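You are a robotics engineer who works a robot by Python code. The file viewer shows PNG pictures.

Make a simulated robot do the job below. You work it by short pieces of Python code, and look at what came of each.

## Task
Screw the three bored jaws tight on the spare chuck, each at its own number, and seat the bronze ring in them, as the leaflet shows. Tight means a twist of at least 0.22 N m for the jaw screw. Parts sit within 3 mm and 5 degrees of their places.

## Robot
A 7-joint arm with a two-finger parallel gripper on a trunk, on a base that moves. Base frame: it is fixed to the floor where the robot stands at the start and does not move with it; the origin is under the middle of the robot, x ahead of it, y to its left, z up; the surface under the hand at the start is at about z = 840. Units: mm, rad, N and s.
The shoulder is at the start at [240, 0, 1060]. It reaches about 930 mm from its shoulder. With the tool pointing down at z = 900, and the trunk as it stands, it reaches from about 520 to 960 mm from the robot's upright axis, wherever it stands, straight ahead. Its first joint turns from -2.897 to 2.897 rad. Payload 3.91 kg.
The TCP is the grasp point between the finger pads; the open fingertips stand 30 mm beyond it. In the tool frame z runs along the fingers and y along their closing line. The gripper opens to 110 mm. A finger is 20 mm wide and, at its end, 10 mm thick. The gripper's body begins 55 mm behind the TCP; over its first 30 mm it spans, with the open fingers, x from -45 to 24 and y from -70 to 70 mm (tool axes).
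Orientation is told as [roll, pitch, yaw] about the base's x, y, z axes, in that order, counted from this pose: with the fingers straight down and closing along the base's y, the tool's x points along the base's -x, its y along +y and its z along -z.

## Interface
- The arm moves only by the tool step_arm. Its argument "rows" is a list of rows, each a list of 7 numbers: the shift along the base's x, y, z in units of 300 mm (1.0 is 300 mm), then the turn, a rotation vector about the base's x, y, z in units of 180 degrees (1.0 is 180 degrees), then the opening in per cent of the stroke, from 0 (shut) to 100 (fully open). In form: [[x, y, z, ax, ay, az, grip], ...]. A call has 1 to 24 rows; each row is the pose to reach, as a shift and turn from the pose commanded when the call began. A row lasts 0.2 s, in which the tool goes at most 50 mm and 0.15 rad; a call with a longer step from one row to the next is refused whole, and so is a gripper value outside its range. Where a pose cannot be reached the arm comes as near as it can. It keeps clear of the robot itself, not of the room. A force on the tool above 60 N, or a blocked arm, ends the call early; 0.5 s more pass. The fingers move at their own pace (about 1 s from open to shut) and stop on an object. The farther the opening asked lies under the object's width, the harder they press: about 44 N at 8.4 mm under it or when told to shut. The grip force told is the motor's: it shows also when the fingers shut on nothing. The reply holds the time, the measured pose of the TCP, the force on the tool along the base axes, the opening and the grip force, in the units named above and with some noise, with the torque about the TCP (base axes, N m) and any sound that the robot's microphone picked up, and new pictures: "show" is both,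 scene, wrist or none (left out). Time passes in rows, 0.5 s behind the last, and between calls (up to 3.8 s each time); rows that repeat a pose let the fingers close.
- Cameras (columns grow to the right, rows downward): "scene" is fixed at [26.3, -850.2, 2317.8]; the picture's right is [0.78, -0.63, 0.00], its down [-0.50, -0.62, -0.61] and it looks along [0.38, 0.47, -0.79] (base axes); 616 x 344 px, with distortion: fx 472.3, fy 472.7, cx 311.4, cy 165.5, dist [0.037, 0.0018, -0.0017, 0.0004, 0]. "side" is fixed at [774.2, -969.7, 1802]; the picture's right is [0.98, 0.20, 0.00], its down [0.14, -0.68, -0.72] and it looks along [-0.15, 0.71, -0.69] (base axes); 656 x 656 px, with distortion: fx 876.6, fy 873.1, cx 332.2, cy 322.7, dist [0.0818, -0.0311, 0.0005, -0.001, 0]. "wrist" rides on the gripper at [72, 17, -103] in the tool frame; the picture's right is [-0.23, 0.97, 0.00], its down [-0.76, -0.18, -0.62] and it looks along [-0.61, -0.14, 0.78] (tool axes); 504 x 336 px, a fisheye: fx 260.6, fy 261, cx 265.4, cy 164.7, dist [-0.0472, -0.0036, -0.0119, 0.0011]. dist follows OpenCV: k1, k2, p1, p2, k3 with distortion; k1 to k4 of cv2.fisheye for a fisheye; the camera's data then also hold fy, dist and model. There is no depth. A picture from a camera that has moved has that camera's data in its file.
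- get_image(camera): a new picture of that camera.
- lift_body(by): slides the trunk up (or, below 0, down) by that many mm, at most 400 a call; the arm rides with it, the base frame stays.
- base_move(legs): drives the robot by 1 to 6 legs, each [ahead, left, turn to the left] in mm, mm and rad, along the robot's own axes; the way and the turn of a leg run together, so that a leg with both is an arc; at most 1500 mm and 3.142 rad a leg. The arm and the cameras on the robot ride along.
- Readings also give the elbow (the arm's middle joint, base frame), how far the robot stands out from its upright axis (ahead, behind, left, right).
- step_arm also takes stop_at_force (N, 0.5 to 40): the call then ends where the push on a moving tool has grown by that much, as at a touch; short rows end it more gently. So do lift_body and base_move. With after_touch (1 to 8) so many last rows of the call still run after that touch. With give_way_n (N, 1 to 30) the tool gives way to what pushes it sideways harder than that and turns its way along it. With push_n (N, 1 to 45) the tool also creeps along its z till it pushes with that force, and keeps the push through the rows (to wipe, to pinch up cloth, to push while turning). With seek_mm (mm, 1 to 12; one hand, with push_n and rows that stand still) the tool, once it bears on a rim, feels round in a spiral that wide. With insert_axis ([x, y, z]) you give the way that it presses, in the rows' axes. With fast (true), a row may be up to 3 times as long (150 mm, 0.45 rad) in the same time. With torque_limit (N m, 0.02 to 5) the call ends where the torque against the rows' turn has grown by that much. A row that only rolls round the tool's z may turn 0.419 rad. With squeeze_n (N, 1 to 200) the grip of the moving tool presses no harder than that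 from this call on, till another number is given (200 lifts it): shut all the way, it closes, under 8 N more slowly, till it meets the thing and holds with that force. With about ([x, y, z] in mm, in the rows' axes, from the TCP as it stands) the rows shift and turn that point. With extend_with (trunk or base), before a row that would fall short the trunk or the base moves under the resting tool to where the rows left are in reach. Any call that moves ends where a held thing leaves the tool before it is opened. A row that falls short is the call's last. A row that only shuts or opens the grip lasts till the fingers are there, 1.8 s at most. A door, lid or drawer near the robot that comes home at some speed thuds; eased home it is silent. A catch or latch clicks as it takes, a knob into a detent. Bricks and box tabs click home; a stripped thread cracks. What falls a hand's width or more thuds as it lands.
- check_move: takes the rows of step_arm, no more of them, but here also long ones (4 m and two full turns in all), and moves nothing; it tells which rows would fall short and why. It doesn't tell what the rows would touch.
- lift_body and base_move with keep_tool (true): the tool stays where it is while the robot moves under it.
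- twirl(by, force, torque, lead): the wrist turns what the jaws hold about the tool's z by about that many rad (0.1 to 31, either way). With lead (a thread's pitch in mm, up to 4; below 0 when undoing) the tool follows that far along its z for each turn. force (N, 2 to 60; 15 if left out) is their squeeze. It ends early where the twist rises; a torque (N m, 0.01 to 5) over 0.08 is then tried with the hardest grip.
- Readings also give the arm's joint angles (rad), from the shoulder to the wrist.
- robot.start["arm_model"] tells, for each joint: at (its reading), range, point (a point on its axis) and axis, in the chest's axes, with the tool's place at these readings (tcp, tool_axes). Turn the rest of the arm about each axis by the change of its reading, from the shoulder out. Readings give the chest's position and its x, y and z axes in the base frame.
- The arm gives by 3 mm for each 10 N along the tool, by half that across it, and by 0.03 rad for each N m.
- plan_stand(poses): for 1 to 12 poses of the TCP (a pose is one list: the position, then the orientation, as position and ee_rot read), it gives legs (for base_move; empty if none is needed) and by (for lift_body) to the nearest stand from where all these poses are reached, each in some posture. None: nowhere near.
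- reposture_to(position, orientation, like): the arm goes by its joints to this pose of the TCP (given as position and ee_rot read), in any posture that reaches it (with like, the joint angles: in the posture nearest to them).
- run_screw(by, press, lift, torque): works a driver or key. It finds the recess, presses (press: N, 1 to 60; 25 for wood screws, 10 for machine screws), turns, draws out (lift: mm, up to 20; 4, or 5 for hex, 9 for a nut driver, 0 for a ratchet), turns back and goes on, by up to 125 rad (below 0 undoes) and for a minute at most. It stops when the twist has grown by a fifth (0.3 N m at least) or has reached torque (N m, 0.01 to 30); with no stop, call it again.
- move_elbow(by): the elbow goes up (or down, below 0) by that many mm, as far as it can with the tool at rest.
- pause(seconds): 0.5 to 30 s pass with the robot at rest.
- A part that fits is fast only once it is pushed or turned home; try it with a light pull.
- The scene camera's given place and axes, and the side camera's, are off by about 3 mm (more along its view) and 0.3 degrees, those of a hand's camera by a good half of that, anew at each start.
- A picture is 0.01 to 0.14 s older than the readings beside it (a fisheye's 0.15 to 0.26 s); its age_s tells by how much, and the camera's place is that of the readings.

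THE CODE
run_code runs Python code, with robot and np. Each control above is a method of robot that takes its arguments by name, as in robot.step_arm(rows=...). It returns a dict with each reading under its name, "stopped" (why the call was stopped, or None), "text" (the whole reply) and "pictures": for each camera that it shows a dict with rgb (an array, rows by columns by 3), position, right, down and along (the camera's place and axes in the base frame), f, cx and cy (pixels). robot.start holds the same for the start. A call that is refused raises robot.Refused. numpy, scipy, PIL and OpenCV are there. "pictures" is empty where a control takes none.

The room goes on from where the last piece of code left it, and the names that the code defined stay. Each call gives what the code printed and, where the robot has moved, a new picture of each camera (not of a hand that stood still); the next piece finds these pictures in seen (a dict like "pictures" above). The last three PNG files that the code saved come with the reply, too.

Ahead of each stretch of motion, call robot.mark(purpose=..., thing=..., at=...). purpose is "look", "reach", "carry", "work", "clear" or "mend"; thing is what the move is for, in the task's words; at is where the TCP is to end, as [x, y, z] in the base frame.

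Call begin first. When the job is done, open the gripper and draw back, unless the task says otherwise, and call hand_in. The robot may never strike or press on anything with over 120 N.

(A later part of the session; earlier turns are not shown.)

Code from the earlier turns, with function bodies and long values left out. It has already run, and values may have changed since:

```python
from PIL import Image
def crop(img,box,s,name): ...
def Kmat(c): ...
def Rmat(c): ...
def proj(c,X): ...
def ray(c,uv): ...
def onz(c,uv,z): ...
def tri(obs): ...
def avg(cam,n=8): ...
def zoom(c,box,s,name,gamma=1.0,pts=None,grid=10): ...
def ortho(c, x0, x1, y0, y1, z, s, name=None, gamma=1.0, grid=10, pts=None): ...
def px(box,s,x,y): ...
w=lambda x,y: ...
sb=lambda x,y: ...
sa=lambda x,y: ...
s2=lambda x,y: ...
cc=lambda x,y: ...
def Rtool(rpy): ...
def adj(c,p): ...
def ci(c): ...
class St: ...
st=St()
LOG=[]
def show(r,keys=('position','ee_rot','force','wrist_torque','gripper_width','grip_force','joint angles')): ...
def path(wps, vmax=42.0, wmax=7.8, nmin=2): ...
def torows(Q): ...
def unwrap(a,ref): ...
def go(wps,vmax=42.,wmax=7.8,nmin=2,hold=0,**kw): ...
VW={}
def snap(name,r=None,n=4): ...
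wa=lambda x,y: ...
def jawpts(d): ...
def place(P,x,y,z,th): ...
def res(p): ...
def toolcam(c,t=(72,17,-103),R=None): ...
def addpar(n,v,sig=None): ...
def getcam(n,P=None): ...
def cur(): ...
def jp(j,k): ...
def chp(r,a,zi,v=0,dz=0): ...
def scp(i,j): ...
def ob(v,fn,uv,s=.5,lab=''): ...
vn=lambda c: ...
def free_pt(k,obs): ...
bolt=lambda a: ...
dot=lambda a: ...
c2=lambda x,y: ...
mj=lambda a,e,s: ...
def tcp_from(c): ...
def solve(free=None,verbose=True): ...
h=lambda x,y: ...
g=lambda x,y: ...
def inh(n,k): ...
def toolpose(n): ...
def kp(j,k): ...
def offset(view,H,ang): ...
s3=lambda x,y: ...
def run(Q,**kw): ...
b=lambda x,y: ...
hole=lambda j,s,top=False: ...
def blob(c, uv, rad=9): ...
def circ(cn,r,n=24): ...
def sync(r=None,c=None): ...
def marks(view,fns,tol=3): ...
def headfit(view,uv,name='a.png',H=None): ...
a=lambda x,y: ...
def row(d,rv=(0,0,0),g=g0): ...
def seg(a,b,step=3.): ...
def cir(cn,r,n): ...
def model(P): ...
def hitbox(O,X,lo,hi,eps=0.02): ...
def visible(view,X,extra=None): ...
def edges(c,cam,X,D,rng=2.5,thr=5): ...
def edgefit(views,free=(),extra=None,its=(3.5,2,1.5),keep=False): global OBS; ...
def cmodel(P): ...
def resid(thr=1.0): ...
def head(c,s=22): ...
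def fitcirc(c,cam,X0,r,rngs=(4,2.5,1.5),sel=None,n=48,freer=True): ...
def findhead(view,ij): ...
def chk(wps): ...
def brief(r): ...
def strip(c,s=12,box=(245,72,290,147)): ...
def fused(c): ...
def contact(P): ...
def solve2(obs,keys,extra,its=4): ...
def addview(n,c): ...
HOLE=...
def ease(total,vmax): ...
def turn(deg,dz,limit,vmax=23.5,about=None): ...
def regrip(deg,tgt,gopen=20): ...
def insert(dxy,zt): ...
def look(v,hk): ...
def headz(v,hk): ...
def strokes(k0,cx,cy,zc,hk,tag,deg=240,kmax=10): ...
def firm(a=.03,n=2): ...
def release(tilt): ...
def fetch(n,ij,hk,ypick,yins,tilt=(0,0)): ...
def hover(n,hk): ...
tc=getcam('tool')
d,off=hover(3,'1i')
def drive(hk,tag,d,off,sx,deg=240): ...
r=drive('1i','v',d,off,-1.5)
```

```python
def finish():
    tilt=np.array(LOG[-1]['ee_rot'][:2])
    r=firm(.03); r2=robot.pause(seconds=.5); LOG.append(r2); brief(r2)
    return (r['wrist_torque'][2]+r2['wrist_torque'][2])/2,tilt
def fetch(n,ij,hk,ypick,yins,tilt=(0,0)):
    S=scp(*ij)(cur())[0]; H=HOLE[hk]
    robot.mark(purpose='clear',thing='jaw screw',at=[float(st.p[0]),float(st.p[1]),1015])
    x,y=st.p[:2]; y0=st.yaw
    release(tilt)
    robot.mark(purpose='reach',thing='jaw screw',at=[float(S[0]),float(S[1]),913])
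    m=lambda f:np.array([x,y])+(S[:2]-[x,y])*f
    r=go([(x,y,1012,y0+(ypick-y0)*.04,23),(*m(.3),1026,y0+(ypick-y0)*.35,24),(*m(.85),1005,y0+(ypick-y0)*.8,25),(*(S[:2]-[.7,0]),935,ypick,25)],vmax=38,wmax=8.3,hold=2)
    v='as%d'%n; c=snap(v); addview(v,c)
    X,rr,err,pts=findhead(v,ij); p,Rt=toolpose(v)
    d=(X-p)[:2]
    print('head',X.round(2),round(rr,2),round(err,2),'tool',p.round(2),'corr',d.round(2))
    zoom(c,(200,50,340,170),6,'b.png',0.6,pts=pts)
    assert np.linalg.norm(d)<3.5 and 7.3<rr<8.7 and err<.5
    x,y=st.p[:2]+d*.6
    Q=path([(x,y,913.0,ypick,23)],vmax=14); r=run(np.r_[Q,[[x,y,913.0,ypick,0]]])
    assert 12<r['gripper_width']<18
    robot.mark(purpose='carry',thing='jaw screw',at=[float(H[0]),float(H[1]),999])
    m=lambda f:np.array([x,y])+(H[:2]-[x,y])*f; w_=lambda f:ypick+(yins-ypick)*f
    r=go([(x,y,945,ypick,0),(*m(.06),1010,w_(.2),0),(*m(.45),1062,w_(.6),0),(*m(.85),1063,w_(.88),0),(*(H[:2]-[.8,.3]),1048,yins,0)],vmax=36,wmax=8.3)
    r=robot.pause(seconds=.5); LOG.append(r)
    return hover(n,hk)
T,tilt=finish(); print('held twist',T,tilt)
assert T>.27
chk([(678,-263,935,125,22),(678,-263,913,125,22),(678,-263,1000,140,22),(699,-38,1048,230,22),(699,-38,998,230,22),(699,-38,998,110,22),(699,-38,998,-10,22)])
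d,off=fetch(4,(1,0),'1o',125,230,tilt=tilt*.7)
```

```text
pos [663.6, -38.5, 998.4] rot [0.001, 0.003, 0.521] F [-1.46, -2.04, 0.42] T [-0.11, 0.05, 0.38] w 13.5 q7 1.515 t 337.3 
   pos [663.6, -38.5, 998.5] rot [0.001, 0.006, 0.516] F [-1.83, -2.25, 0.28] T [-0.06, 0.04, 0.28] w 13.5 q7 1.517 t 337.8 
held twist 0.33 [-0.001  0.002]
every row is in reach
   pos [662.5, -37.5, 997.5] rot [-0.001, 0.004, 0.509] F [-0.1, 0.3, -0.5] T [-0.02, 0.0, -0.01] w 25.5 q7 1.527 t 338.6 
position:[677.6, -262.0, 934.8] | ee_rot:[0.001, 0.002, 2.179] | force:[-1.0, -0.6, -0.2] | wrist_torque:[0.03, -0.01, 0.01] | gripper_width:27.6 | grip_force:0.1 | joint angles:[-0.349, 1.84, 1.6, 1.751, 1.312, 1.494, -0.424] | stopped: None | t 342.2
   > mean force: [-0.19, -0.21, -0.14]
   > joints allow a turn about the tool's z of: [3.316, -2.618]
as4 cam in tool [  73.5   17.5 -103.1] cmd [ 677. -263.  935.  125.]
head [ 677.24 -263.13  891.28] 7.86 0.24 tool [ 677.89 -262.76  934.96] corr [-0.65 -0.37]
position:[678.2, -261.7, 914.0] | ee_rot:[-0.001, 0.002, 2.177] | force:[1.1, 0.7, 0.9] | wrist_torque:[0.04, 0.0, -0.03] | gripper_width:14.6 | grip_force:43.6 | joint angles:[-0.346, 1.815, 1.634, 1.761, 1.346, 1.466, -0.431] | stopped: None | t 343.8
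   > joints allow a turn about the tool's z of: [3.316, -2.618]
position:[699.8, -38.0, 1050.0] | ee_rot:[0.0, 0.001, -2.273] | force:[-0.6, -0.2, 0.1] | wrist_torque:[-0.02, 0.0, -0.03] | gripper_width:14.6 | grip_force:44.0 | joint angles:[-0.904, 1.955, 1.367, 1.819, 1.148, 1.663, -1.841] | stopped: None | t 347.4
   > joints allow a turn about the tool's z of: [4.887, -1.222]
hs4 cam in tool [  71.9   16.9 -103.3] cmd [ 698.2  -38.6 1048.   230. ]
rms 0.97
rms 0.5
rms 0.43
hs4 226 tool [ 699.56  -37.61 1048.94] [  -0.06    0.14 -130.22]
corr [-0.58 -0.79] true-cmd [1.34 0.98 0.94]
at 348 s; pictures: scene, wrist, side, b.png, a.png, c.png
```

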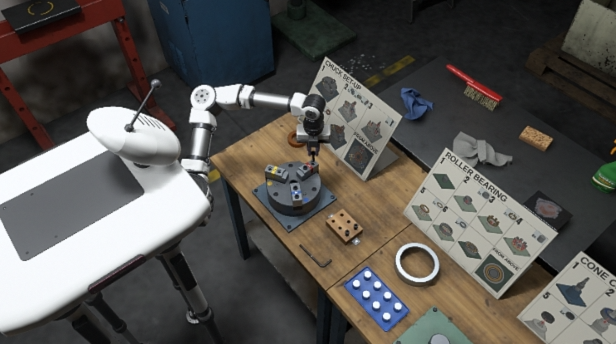

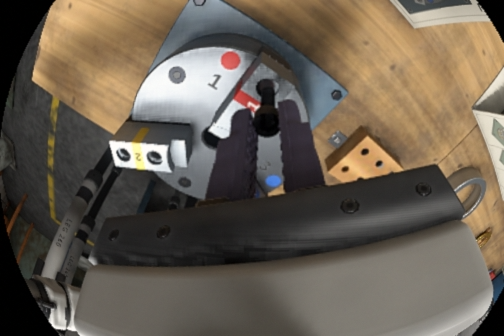

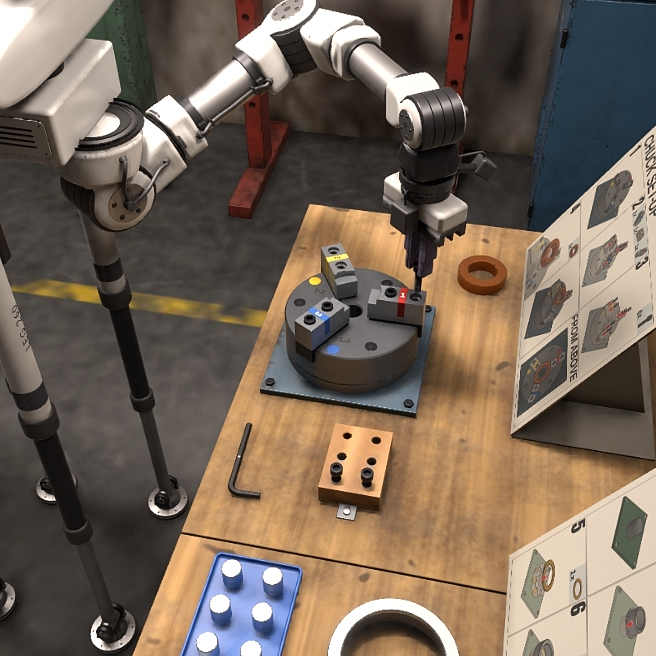

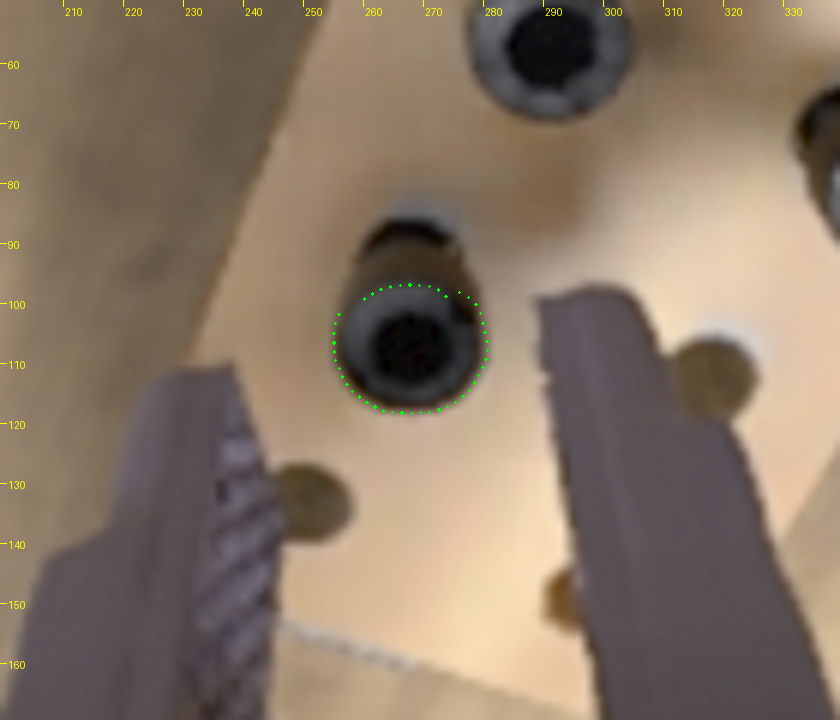

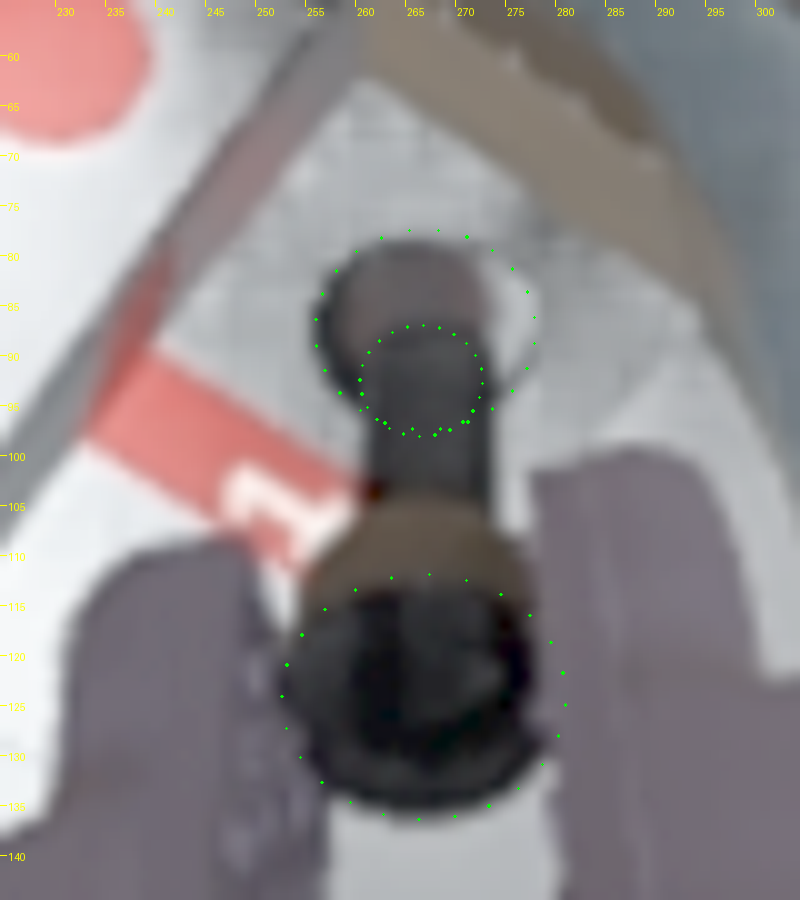

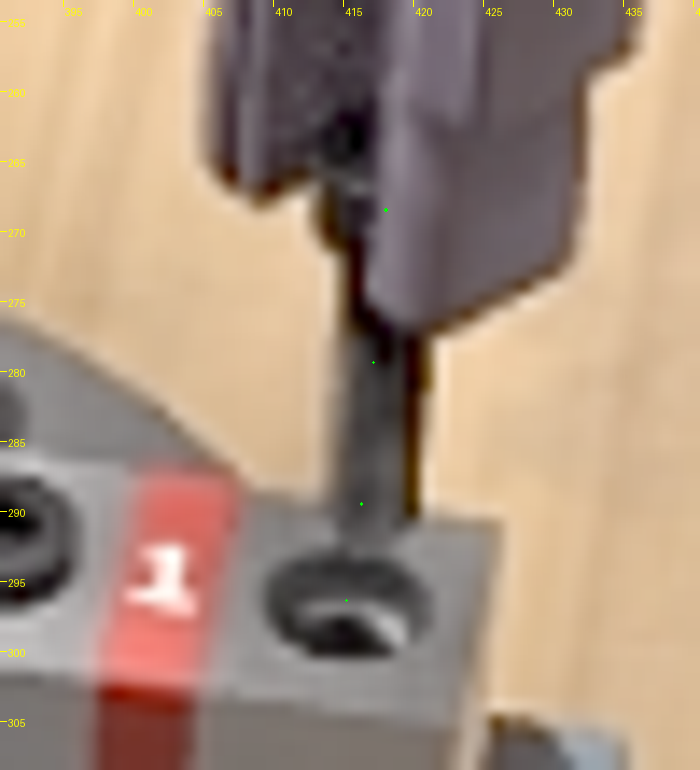

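```python
r=drive('1o','w',d,off*[.8,.8,.8],0.2)
if r['stopped'] and 'torque' in r['stopped']:
    look('wend','1o'); zoom(VW['wend'],(215,75,315,175),9,'a.png',0.6,grid=10)
    T,tilt=finish(); print('held twist',T,tilt)
```

```text
position:[698.6, -37.1, 1000.4] | ee_rot:[-0.005, 0.001, -2.275] | force:[-0.4, 0.0, 2.8] | wrist_torque:[0.06, 0.09, -0.02] | gripper_width:14.6 | grip_force:44.1 | joint angles:[-0.904, 1.895, 1.433, 1.878, 1.22, 1.604, -1.868] | stopped: None | t 350.5
   > joints allow a turn about the tool's z of: [4.887, -1.222]
   pos [699.4, -37.3, 999.4] rot [0.001, -0.003, -0.18] F [1.6, -1.7, 3.3] T [-0.13, -0.12, 0.0] w 14.6 q7 2.286 t 353.3 
   pos [698.9, -37.1, 999.7] rot [0.0, -0.002, -2.269] F [-2.1, 0.4, 0.4] T [0.02, 0.03, 0.02] w 14.7 q7 -1.864 t 358.0 
   w2 true-cmd [1.4 1.3 0.9] off hole [0.33 0.52] z 999.4 head proud 9.0
   pos [699.7, -38.4, 999.2] rot [-0.002, -0.003, -0.18] F [0.5, -0.9, 3.2] T [0.01, 0.01, 0.04] w 14.6 q7 2.278 t 360.8 
   pos [699.7, -38.2, 999.6] rot [0.0, -0.004, -2.27] F [-1.1, 0.4, -0.3] T [0.02, -0.01, 0.02] w 14.6 q7 -1.862 t 365.2 
   w3 true-cmd [1.43 1.44 0.28] off hole [0.28 0.53] z 998.66 head proud 8.1
   pos [698.5, -37.4, 999.0] rot [-0.002, 0.0, -0.176] F [-0.6, 0.3, -0.1] T [-0.01, 0.04, 0.03] w 14.6 q7 2.278 t 368.0 
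   pos [698.4, -38.0, 998.1] rot [-0.003, -0.002, -2.27] F [0.3, -1.2, -0.2] T [-0.05, -0.02, 0.02] w 14.7 q7 -1.854 t 372.1 
   w4 true-cmd [ 1.48  1.52 -0.08] off hole [0.26 0.48] z 998.48 head proud 7.0
   pos [698.5, -38.0, 997.2] rot [-0.002, 0.003, -0.177] F [-0.3, 0.1, 0.9] T [0.05, 0.01, 0.01] w 14.6 q7 2.281 t 375.0 
   pos [698.1, -38.8, 1000.1] rot [0.0, -0.001, -2.27] F [0.3, -1.0, 1.5] T [-0.01, -0.02, -0.04] w 13.4 q7 -1.868 t 378.9 
   w5 true-cmd [1.46 1.4  0.09] off hole [0.17 0.24] z 998.89 head proud 6.3
   pos [700.2, -38.7, 998.9] rot [-0.003, 0.001, -0.178] F [-1.0, -0.8, 0.6] T [-0.02, 0.04, 0.03] w 13.1 q7 2.281 t 381.7 
   pos [698.8, -38.7, 999.2] rot [-0.002, -0.002, -2.271] F [-1.0, 1.2, 0.2] T [-0.07, -0.08, 0.03] w 13.1 q7 -1.873 t 385.8 
   w6 true-cmd [1.4  0.82 0.33] off hole [ 0.07 -0.4 ] z 998.82 head proud 5.1
   pos [698.5, -38.3, 998.0] rot [0.0, -0.004, -0.182] F [1.9, 0.9, 0.8] T [0.0, -0.05, 0.07] w 13.1 q7 2.286 t 388.7 
   pos [698.5, -39.1, 998.9] rot [0.0, -0.001, -2.269] F [-1.2, 0.1, 0.9] T [-0.02, 0.01, 0.05] w 13.2 q7 -1.864 t 392.8 
   w7 true-cmd [1.4  1.06 0.57] off hole [ 0.05 -0.06] z 998.56 head proud 4.0
   pos [698.2, -37.8, 997.9] rot [0.0, -0.006, 0.436] F [0.9, 0.9, 0.4] T [0.03, 0.01, 0.09] w 13.5 q7 1.658 t 395.5 stopped in row 12: the torque grew by the amount asked; the commanded pose is now the measured one
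   wend true-cmd [0.59 1.17 1.06] off hole [-0.76  0.05] z 998.75 head proud 4.4
   pos [698.2, -37.7, 997.9] rot [0.0, -0.008, 0.422] F [-0.17, -0.28, 0.17] T [0.03, -0.01, 0.42] w 13.5 q7 1.676 t 396.4 
   pos [698.2, -37.7, 997.9] rot [0.001, -0.007, 0.418] F [0.14, -0.23, 0.6] T [0.02, -0.03, 0.26] w 13.5 q7 1.679 t 396.9 
held twist 0.33999999999999997 [ 0.    -0.006]
at 397 s; pictures: scene, wrist, side, a.png
```

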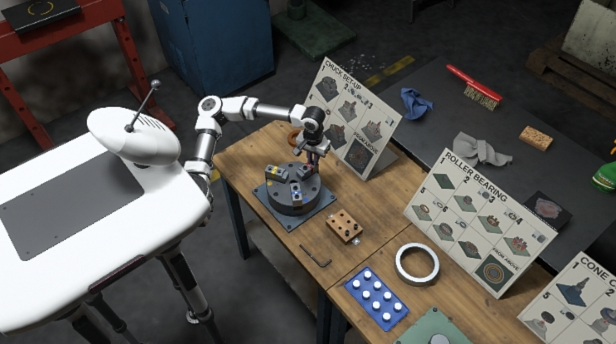

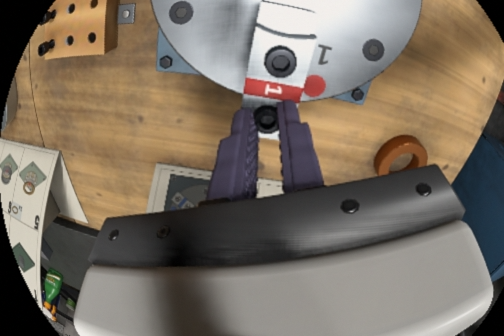

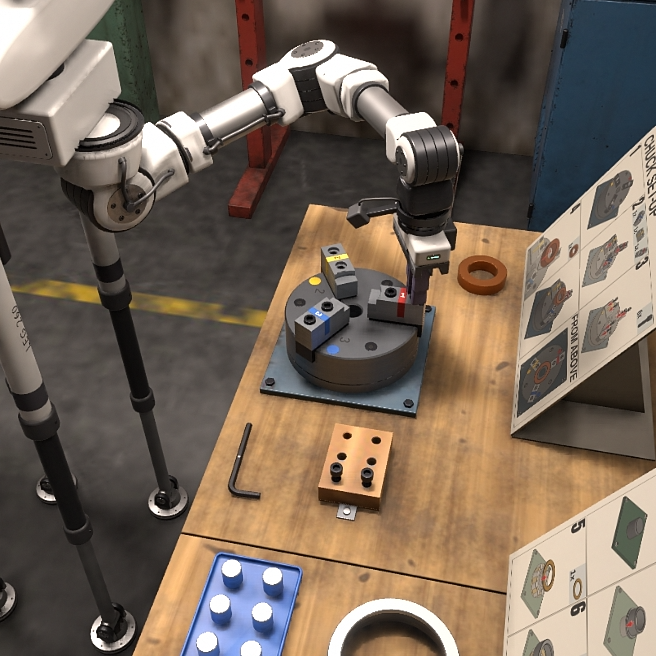

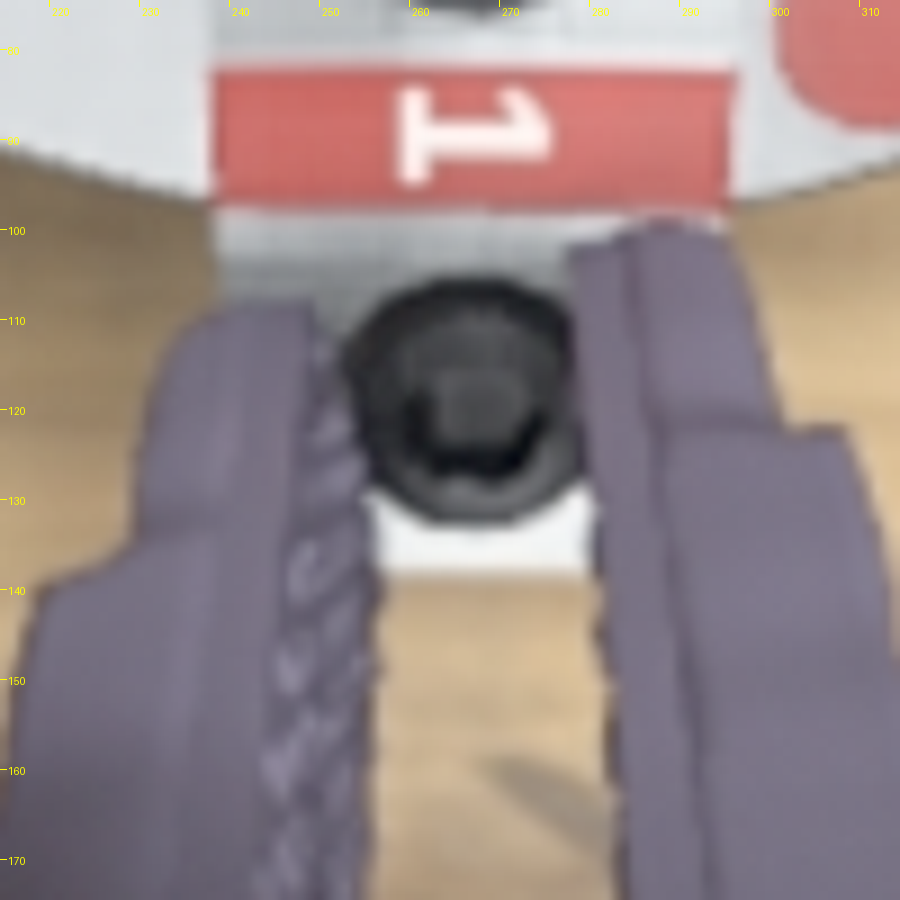

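```python
for i in range(8):
    r=robot.pause(seconds=.5); LOG.append(r); print(r['clock'],r['wrist_torque'][2],r['ee_rot'][2],r['joint angles'][6],r['gripper_width'])
```

```text
397.4 0.27 0.416 1.681 13.5
397.9 0.22 0.416 1.681 13.5
398.4 0.33 0.414 1.682 13.5
399.0 0.22 0.414 1.682 13.5
399.5 0.23 0.414 1.682 13.5
400.0 0.16 0.414 1.682 13.5
400.5 0.26 0.414 1.682 13.5
401.0 0.15 0.414 1.682 13.5
at 401 s; pictures: scene, wrist, side
```

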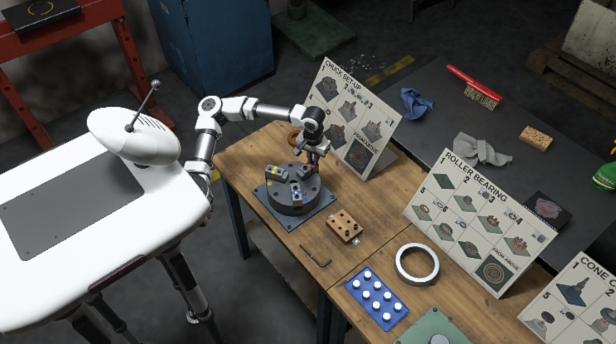

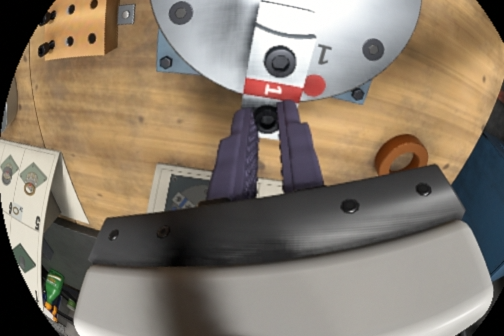

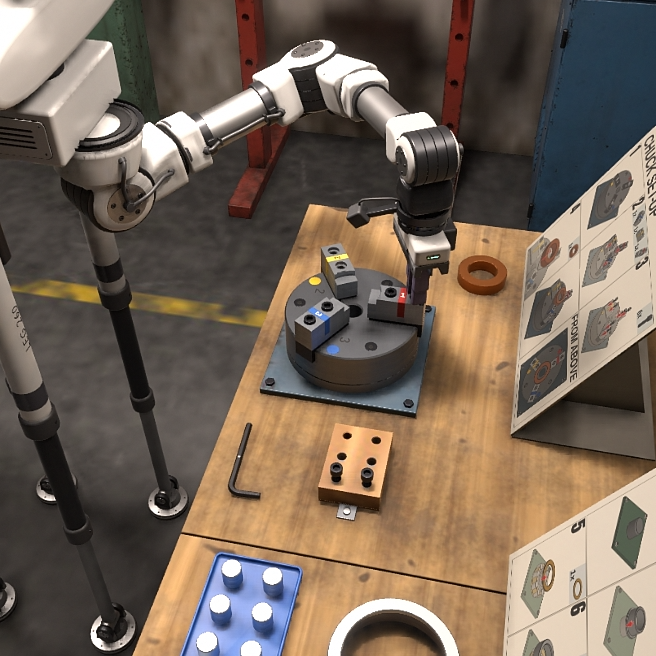

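```python
cA=snap('wA',n=16)
for a_ in(.06,.1,.12,.12,.12):
    rows=[[0.,0.,0.,0.,0.,float(-a_*f/np.pi),0.] for f in(.33,.67,1)]
    r=robot.step_arm(rows=rows); LOG.append(r); st.yaw-=np.degrees(a_); brief(r)
r=robot.pause(seconds=.5); LOG.append(r); brief(r)
cB=snap('wB',n=16)
Image.fromarray(np.concatenate([head(VW['w7'],14),head(cA,14),head(cB,14)],1)).save('a.png')
```

```text
wA cam in tool [  71.8   16.2 -103.2] cmd [697.7 -39.4 997.7  23.3]
   pos [698.4, -37.6, 997.9] rot [0.0, -0.005, 0.358] F [0.4, -0.9, 0.6] T [0.01, 0.0, 0.42] w 13.6 q7 1.754 t 402.0 
   pos [698.7, -37.5, 997.9] rot [0.0, -0.004, 0.255] F [-0.3, -1.5, -0.2] T [0.0, 0.01, 0.43] w 14.6 q7 1.854 t 402.8 
   pos [698.2, -37.7, 997.9] rot [0.001, -0.006, 0.138] F [0.4, 0.4, -0.1] T [-0.02, -0.03, 0.33] w 14.7 q7 1.967 t 403.7 
   pos [698.2, -37.7, 997.9] rot [0.001, -0.005, 0.014] F [0.7, 0.5, 0.5] T [-0.02, -0.01, 0.25] w 15.2 q7 2.087 t 404.6 
   pos [698.3, -37.6, 997.9] rot [0.001, -0.005, -0.108] F [0.1, 0.4, -0.3] T [-0.02, -0.05, 0.12] w 15.2 q7 2.208 t 405.4 
   pos [698.3, -37.6, 997.9] rot [0.001, -0.005, -0.108] F [0.25, -0.11, -0.12] T [-0.11, 0.02, 0.08] w 15.2 q7 2.208 t 405.9 
wB cam in tool [  71.8   16.7 -103.7] cmd [697.7 -39.4 997.7  -6.5]
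at 406 s; pictures: scene, wrist, side, a.png
```

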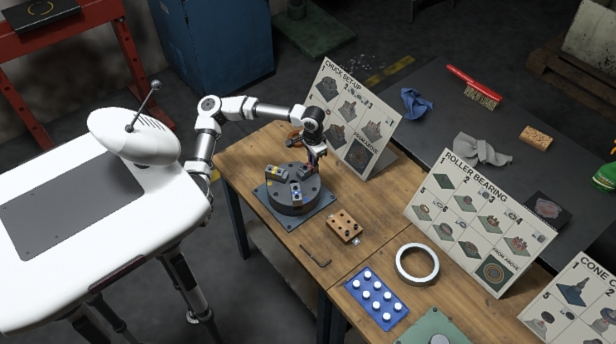

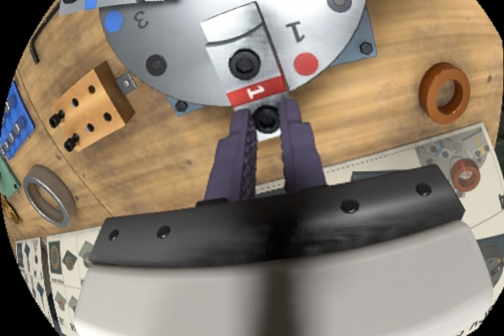

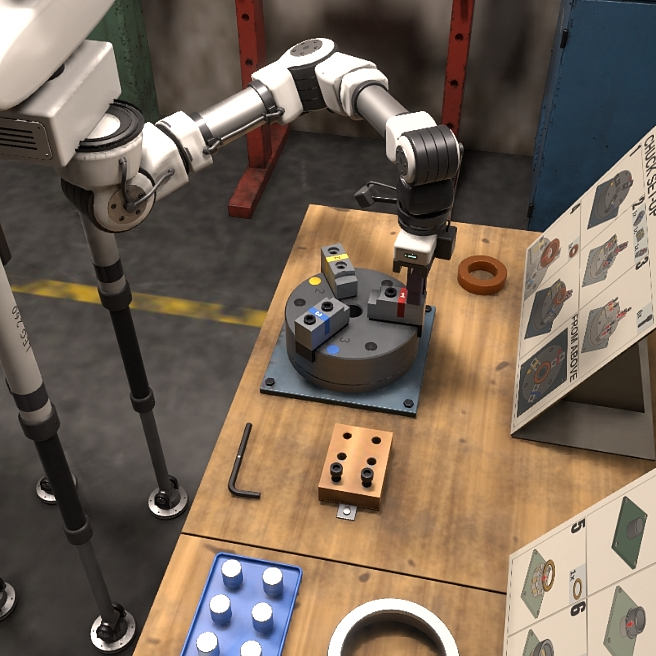

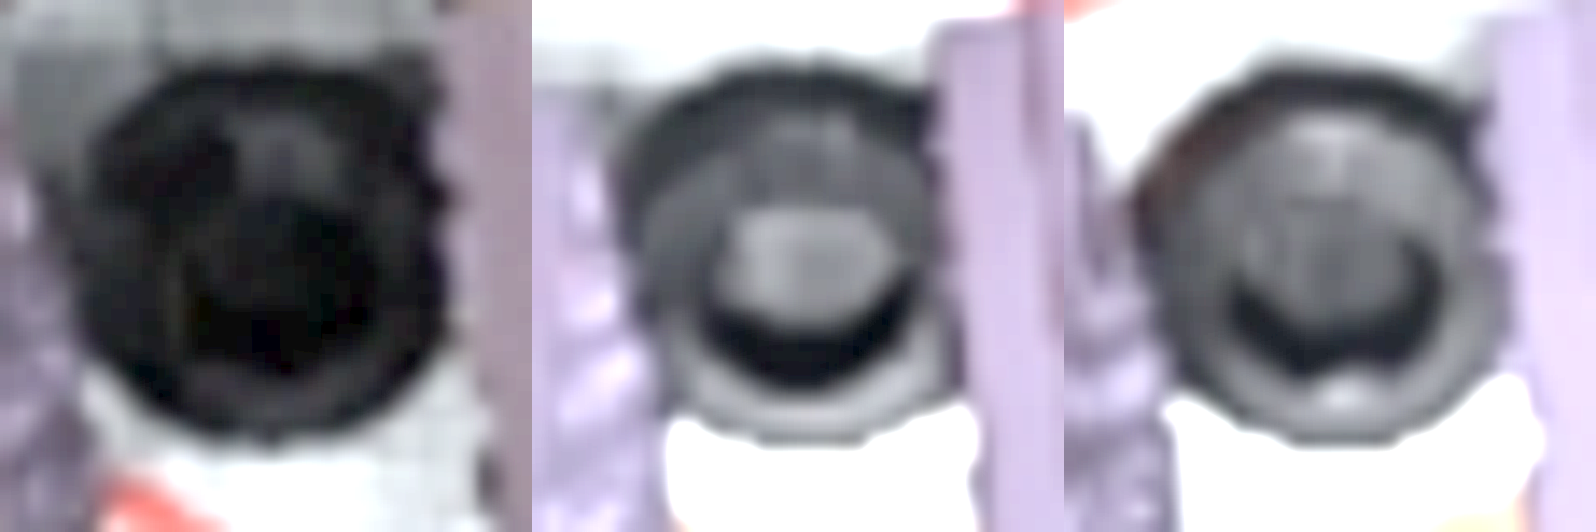

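```python
for hk in('2i','2o'):
    H=HOLE[hk]
    for y1,y2 in((230,-10),(200,-40),(160,-20)):
        print(hk,y1,y2,end=' ')
        chk([(699,-38,1020,0,22),(650,-250,1000,80,22),(638,-299,935,100,22),(638,-299,913,100,22),(638,-299,1010,115,22),(600,-120,1062,(100+y1)/2,22),(H[0],H[1],1048,y1,22),(H[0],H[1],998,y1,22),(H[0],H[1],998,(y1+y2)/2,22),(H[0],H[1],998,y2,22),(H[0],H[1],998,(y1+y2)/2,22),(H[0],H[1],998,y1,22)])
```

```text
2i 230 -10 every row is in reach
2i 200 -40 every row is in reach
2i 160 -20 every row is in reach
2o 230 -10 every row is in reach
2o 200 -40 every row is in reach
2o 160 -20 every row is in reach
at 406 s; pictures: scene, wrist, side
```

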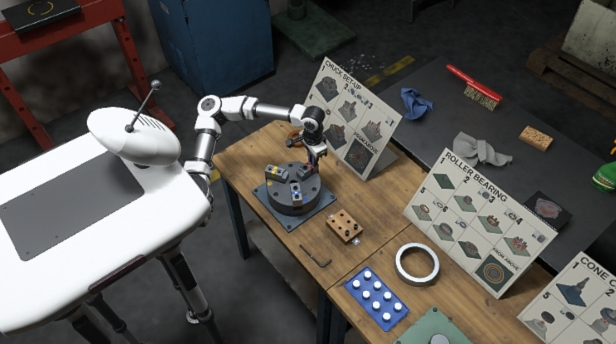

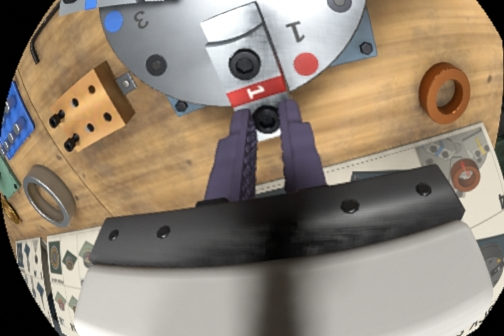

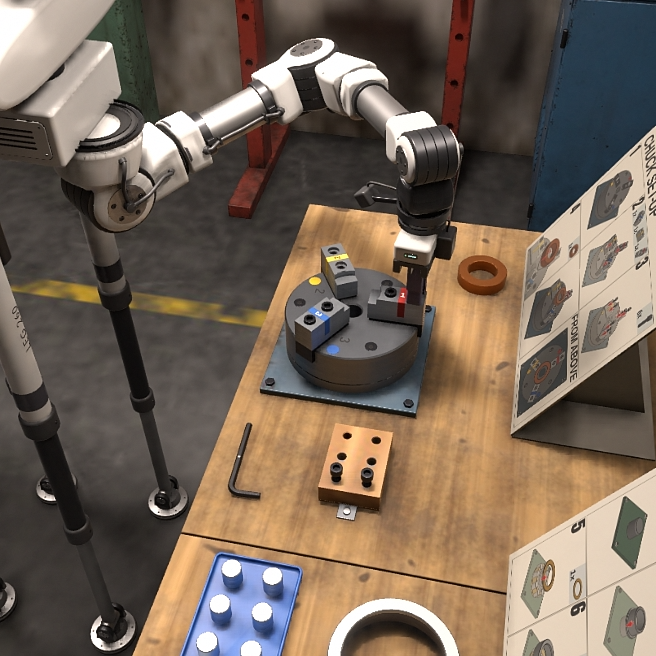

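```python
d,off=fetch(5,(-1,-1),'2i',100,225,tilt=(0,-.004))
print(LOG[-1]['elbow'])
```

```text
pos [698.3, -37.7, 997.9] rot [-0.001, -0.007, -0.117] F [0.4, 0.5, -0.2] T [0.02, 0.01, 0.02] w 25.2 q7 2.217 t 406.6 
position:[638.1, -298.7, 935.4] | ee_rot:[-0.001, 0.004, 1.743] | force:[0.0, 0.8, -0.1] | wrist_torque:[0.0, 0.0, 0.0] | gripper_width:27.1 | grip_force:0.0 | joint angles:[-0.274, 1.871, 1.611, 1.798, 1.286, 1.463, -0.106] | stopped: None | t 410.2
   > mean force: [-0.19, 0.23, -0.14]
   > joints allow a turn about the tool's z of: [3.142, -2.967]
as5 cam in tool [  71.5   15.7 -102.9] cmd [ 637.1 -299.   935.   100. ]
head [ 637.42 -299.15  891.28] 8.05 0.08 tool [ 638.28 -298.65  935.24] corr [-0.86 -0.5 ]
position:[637.6, -298.0, 912.7] | ee_rot:[0.002, 0.003, 1.742] | force:[0.1, -0.5, -0.4] | wrist_torque:[-0.01, 0.0, 0.0] | gripper_width:15.2 | grip_force:43.7 | joint angles:[-0.271, 1.845, 1.646, 1.813, 1.321, 1.431, -0.119] | stopped: None | t 411.7
   > joints allow a turn about the tool's z of: [3.142, -2.967]
position:[581.1, 11.7, 1047.5] | ee_rot:[-0.002, 0.001, -2.355] | force:[0.3, 0.2, -0.3] | wrist_torque:[0.02, -0.01, 0.0] | gripper_width:15.2 | grip_force:43.7 | joint angles:[-1.236, 1.913, 1.162, 2.194, 1.054, 1.682, -1.845] | stopped: None | t 416.0
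   > joints allow a turn about the tool's z of: [4.887, -0.698]
hs5 cam in tool [  72.5   18.2 -104.4] cmd [ 579.6    9.3 1048.   225. ]
rms 0.92
rms 0.64
rms 0.42
hs5 253 tool [ 580.38   10.83 1047.82] [  -0.05   -0.02 -134.9 ]
corr [ 0.11 -1.21] true-cmd [ 0.73  1.49 -0.18]
[381.2, 306.1, 1194.4]
at 416 s; pictures: scene, wrist, side, b.png, a.png, c.png
```

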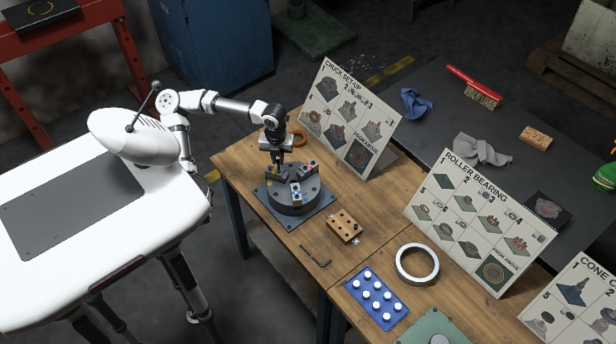

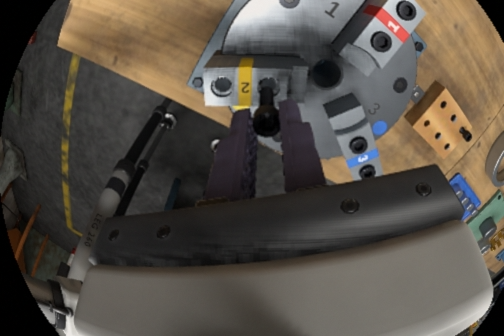

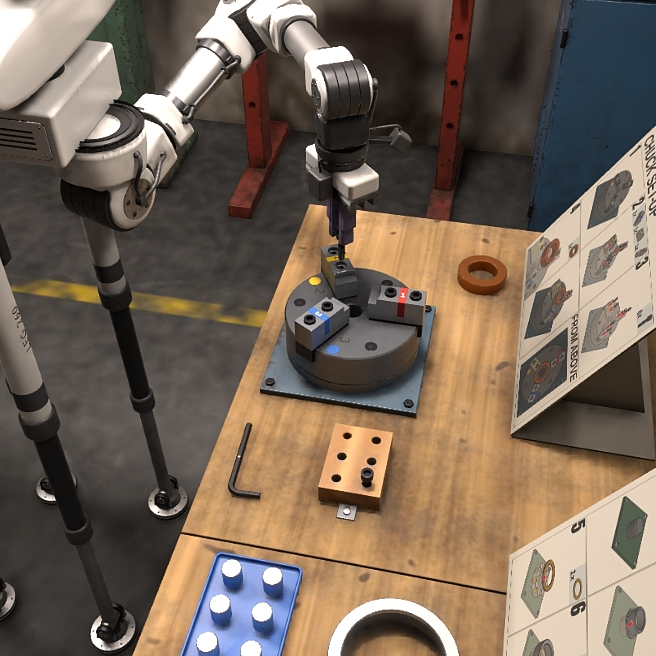

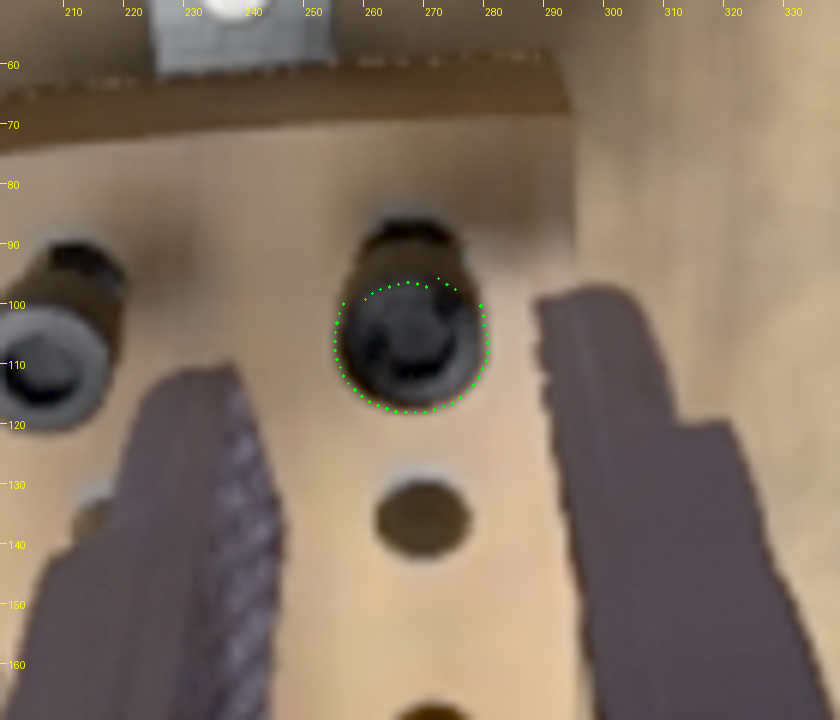

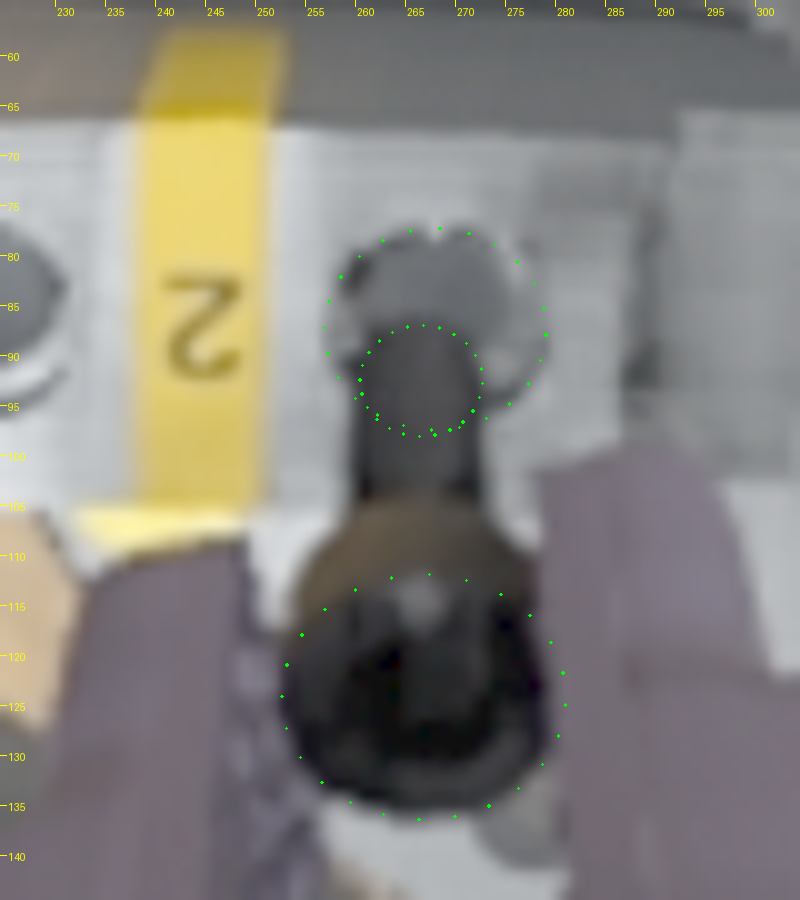

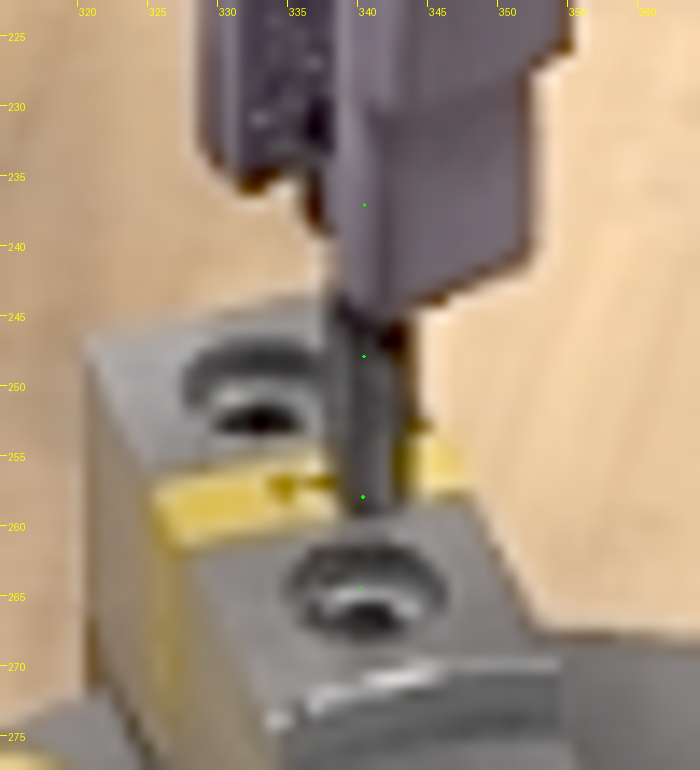

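```python
def finish():
    tilt=np.array(LOG[-1]['ee_rot'][:2]); a_=.12
    rows=[[0.,0.,0.,0.,0.,float(-a_*f/np.pi),0.] for f in(.25,.5,.75,1)]
    r=robot.step_arm(rows=rows); LOG.append(r); st.yaw-=np.degrees(a_); brief(r)
    return r['wrist_torque'][2],tilt
r=drive('2i','x',d,off*[1,.9,1]+[0,0,.3],0.3)
if r['stopped'] and 'torque' in r['stopped']:
    T,tilt=finish(); print('held twist',T,tilt)
    look('xend','2i'); zoom(VW['xend'],(215,75,315,175),9,'a.png',0.6,grid=10)
```

```text
position:[580.2, 10.0, 999.4] | ee_rot:[-0.003, -0.002, -2.357] | force:[-1.7, -0.2, -0.7] | wrist_torque:[-0.03, 0.04, -0.01] | gripper_width:15.2 | grip_force:43.8 | joint angles:[-1.237, 1.868, 1.265, 2.265, 1.148, 1.606, -1.868] | stopped: None | t 419.1
   > joints allow a turn about the tool's z of: [4.887, -1.047]
   pos [580.8, 9.5, 998.7] rot [0.0, -0.004, -0.259] F [1.4, -0.1, 0.8] T [0.04, 0.01, 0.02] w 15.1 q7 2.281 t 421.8 
   pos [580.9, 9.4, 999.5] rot [0.003, 0.005, -2.355] F [-1.1, -0.3, 0.1] T [-0.01, 0.04, 0.05] w 15.1 q7 -1.854 t 426.3 
   x2 true-cmd [0.73 1.64 0.41] off hole [-0.   0.3] z 999.42 head proud 9.6
   pos [580.3, 10.1, 998.8] rot [-0.001, 0.0, -0.264] F [0.3, -0.6, -0.3] T [-0.04, 0.09, 0.01] w 15.1 q7 2.276 t 429.1 
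   pos [580.4, 10.1, 999.3] rot [0.005, -0.006, -2.358] F [0.0, 0.5, 0.3] T [0.02, -0.02, 0.02] w 15.1 q7 -1.85 t 433.5 
   x3 true-cmd [0.61 1.65 0.11] off hole [-0.12  0.23] z 998.99 head proud 8.8
   pos [580.6, 10.0, 998.3] rot [0.003, 0.0, -0.261] F [-0.7, 0.0, -0.3] T [0.0, 0.0, 0.02] w 14.9 q7 2.274 t 436.3 
   pos [580.9, 9.2, 998.9] rot [0.002, 0.001, -2.354] F [-1.6, 0.7, -0.6] T [0.04, 0.05, 0.06] w 14.9 q7 -1.857 t 440.9 
   x4 true-cmd [0.62 1.64 0.49] off hole [-0.08  0.17] z 999.41 head proud 7.7
   pos [581.9, 9.4, 998.9] rot [0.0, -0.001, -0.262] F [0.3, 0.5, 0.0] T [0.0, 0.08, 0.03] w 14.9 q7 2.274 t 443.7 
   pos [581.3, 9.6, 1000.2] rot [0.002, -0.005, -2.353] F [-0.3, 1.4, 0.3] T [-0.02, 0.01, 0.02] w 13.3 q7 -1.855 t 448.0 
   x5 true-cmd [0.99 2.04 0.52] off hole [0.31 0.52] z 999.31 head proud 6.8
   pos [578.5, 9.1, 999.2] rot [-0.002, 0.002, -0.265] F [-4.3, 0.4, -0.4] T [0.0, -0.04, 0.04] w 13.3 q7 2.279 t 450.8 
   pos [578.8, 8.9, 999.6] rot [0.001, -0.003, -2.357] F [-1.7, 1.3, 0.0] T [0.09, 0.1, 0.03] w 13.3 q7 -1.85 t 455.4 
   x6 true-cmd [0.52 1.73 0.49] off hole [-0.23  0.08] z 998.8 head proud 5.6
   pos [580.4, 9.4, 998.8] rot [0.0, -0.003, -0.266] F [-0.6, -1.2, 0.4] T [0.03, 0.02, 0.0] w 13.3 q7 2.274 t 458.4 
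   pos [580.2, 9.4, 998.7] rot [-0.001, 0.001, -2.359] F [-1.4, 1.0, -0.1] T [0.08, 0.1, 0.01] w 13.3 q7 -1.854 t 462.7 
   x7 true-cmd [ 0.64  1.82 -0.08] off hole [-0.06  0.15] z 997.74 head proud 4.9
   pos [580.2, 9.2, 998.8] rot [0.002, 0.001, 0.828] F [-0.7, 1.9, 0.9] T [0.11, -0.06, 0.02] w 13.3 q7 1.19 t 465.2 stopped in row 11: the torque grew by the amount asked; the commanded pose is now the measured one
   pos [580.1, 9.3, 998.8] rot [0.0, -0.002, 0.727] F [-0.8, 0.5, 0.2] T [0.05, -0.02, 0.49] w 13.6 q7 1.286 t 466.2 
held twist 0.49 [0.002 0.001]
   xend true-cmd [0.36 1.08 0.23] off hole [-0.34 -0.59] z 997.78 head proud 3.6
at 466 s; pictures: scene, wrist, side, a.png
```

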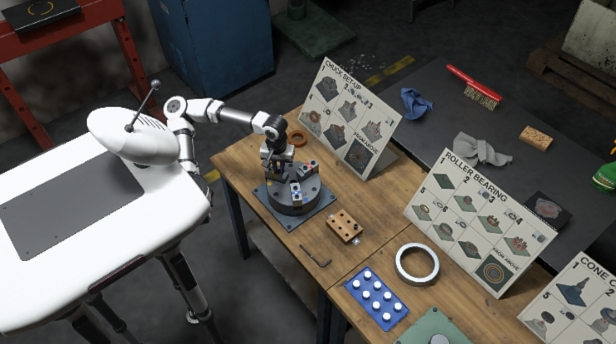

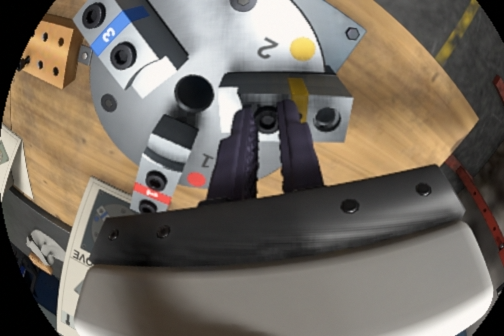

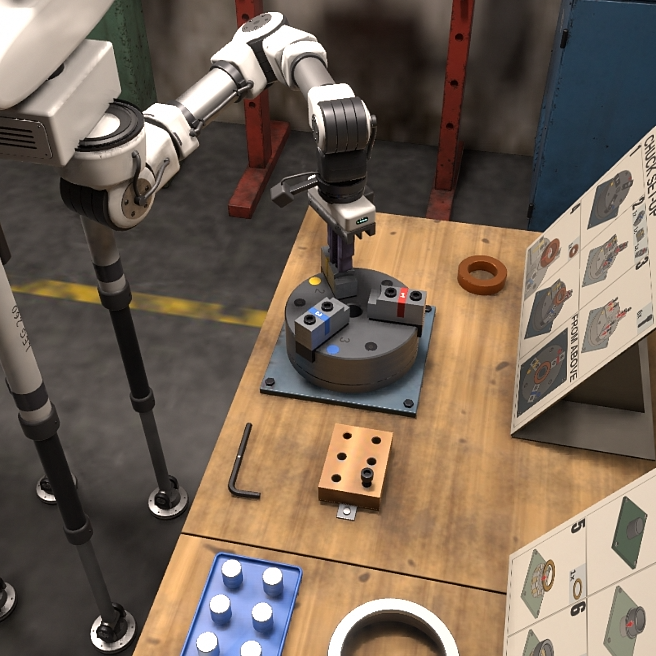

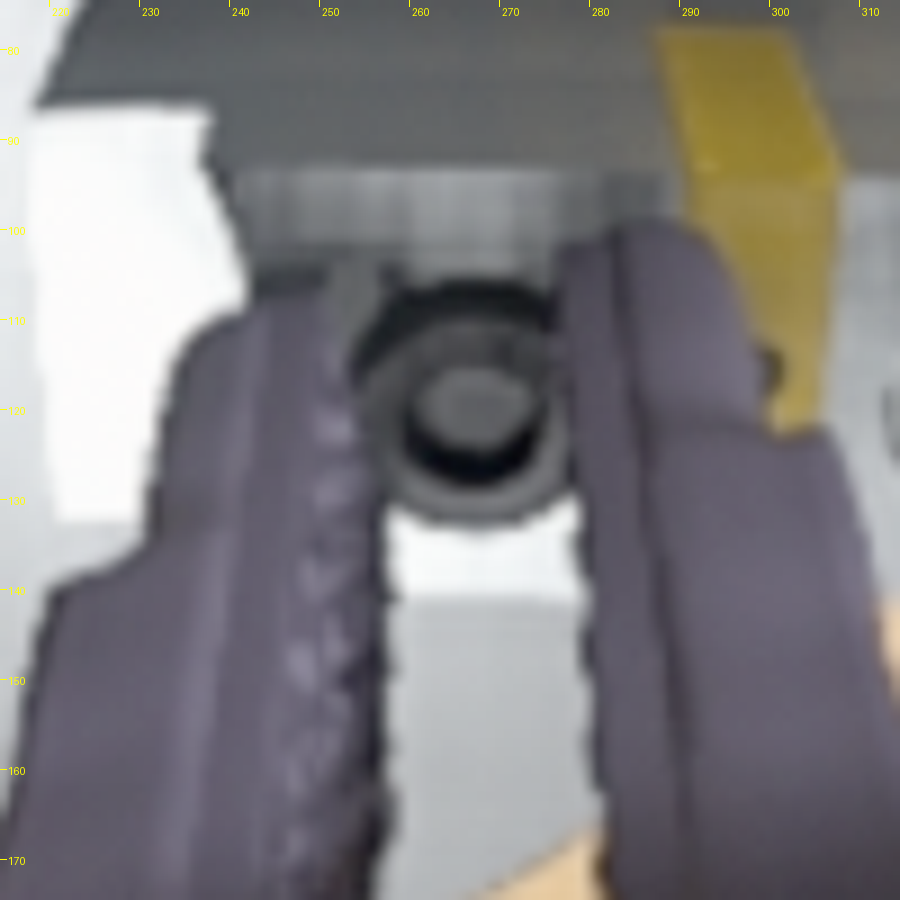

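```python
st.p=st.p+[0,.6,0]   # the true-minus-commanded offset seen in the last looks
d,off=fetch(6,(1,-1),'2o',115,225,tilt=(.001,0))
print(LOG[-1]['elbow'])
```

```text
pos [580.1, 9.3, 998.7] rot [0.003, -0.004, 0.71] F [0.5, 0.5, 0.6] T [0.0, 0.0, 0.01] w 25.5 q7 1.302 t 467.0 
position:[677.6, -298.3, 935.3] | ee_rot:[0.0, -0.003, 2.005] | force:[0.1, -0.4, 0.5] | wrist_torque:[0.0, 0.01, -0.04] | gripper_width:27.5 | grip_force:0.0 | joint angles:[-0.244, 1.874, 1.649, 1.669, 1.274, 1.468, -0.262] | stopped: None | t 470.1
   > mean force: [0.17, 0.13, -0.16]
   > joints allow a turn about the tool's z of: [3.316, -2.793]
as6 cam in tool [  72.9   15.9 -103.9] cmd [ 677.1 -299.   935.   115. ]
head [ 677.97 -298.64  891.28] 8.02 0.15 tool [ 678.07 -298.75  935.47] corr [-0.1   0.11]
position:[676.9, -298.8, 913.4] | ee_rot:[0.001, 0.001, 2.004] | force:[0.8, -0.3, -0.1] | wrist_torque:[-0.02, -0.01, -0.04] | gripper_width:14.8 | grip_force:44.4 | joint angles:[-0.241, 1.848, 1.679, 1.681, 1.306, 1.436, -0.269] | stopped: None | t 471.7
   > joints allow a turn about the tool's z of: [3.316, -2.793]
position:[563.0, 41.6, 1048.1] | ee_rot:[-0.003, 0.001, -2.355] | force:[0.0, 0.2, -0.9] | wrist_torque:[-0.02, 0.03, 0.02] | gripper_width:14.7 | grip_force:43.9 | joint angles:[-1.367, 1.923, 1.133, 2.239, 1.025, 1.672, -1.766] | stopped: None | t 475.5
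   > joints allow a turn about the tool's z of: [4.887, -0.349]
hs6 cam in tool [  71.5   15.9 -102.6] cmd [ 561.7   40.5 1048.   225. ]
rms 1.15
rms 0.63
rms 0.46
hs6 258 tool [ 562.81   40.71 1047.58] [  -0.2    -0.09 -134.95]
corr [-0.15  0.08] true-cmd [ 1.11  0.16 -0.42]
[340.8, 317.9, 1199.8]
at 476 s; pictures: scene, wrist, side, b.png, a.png, c.png
```

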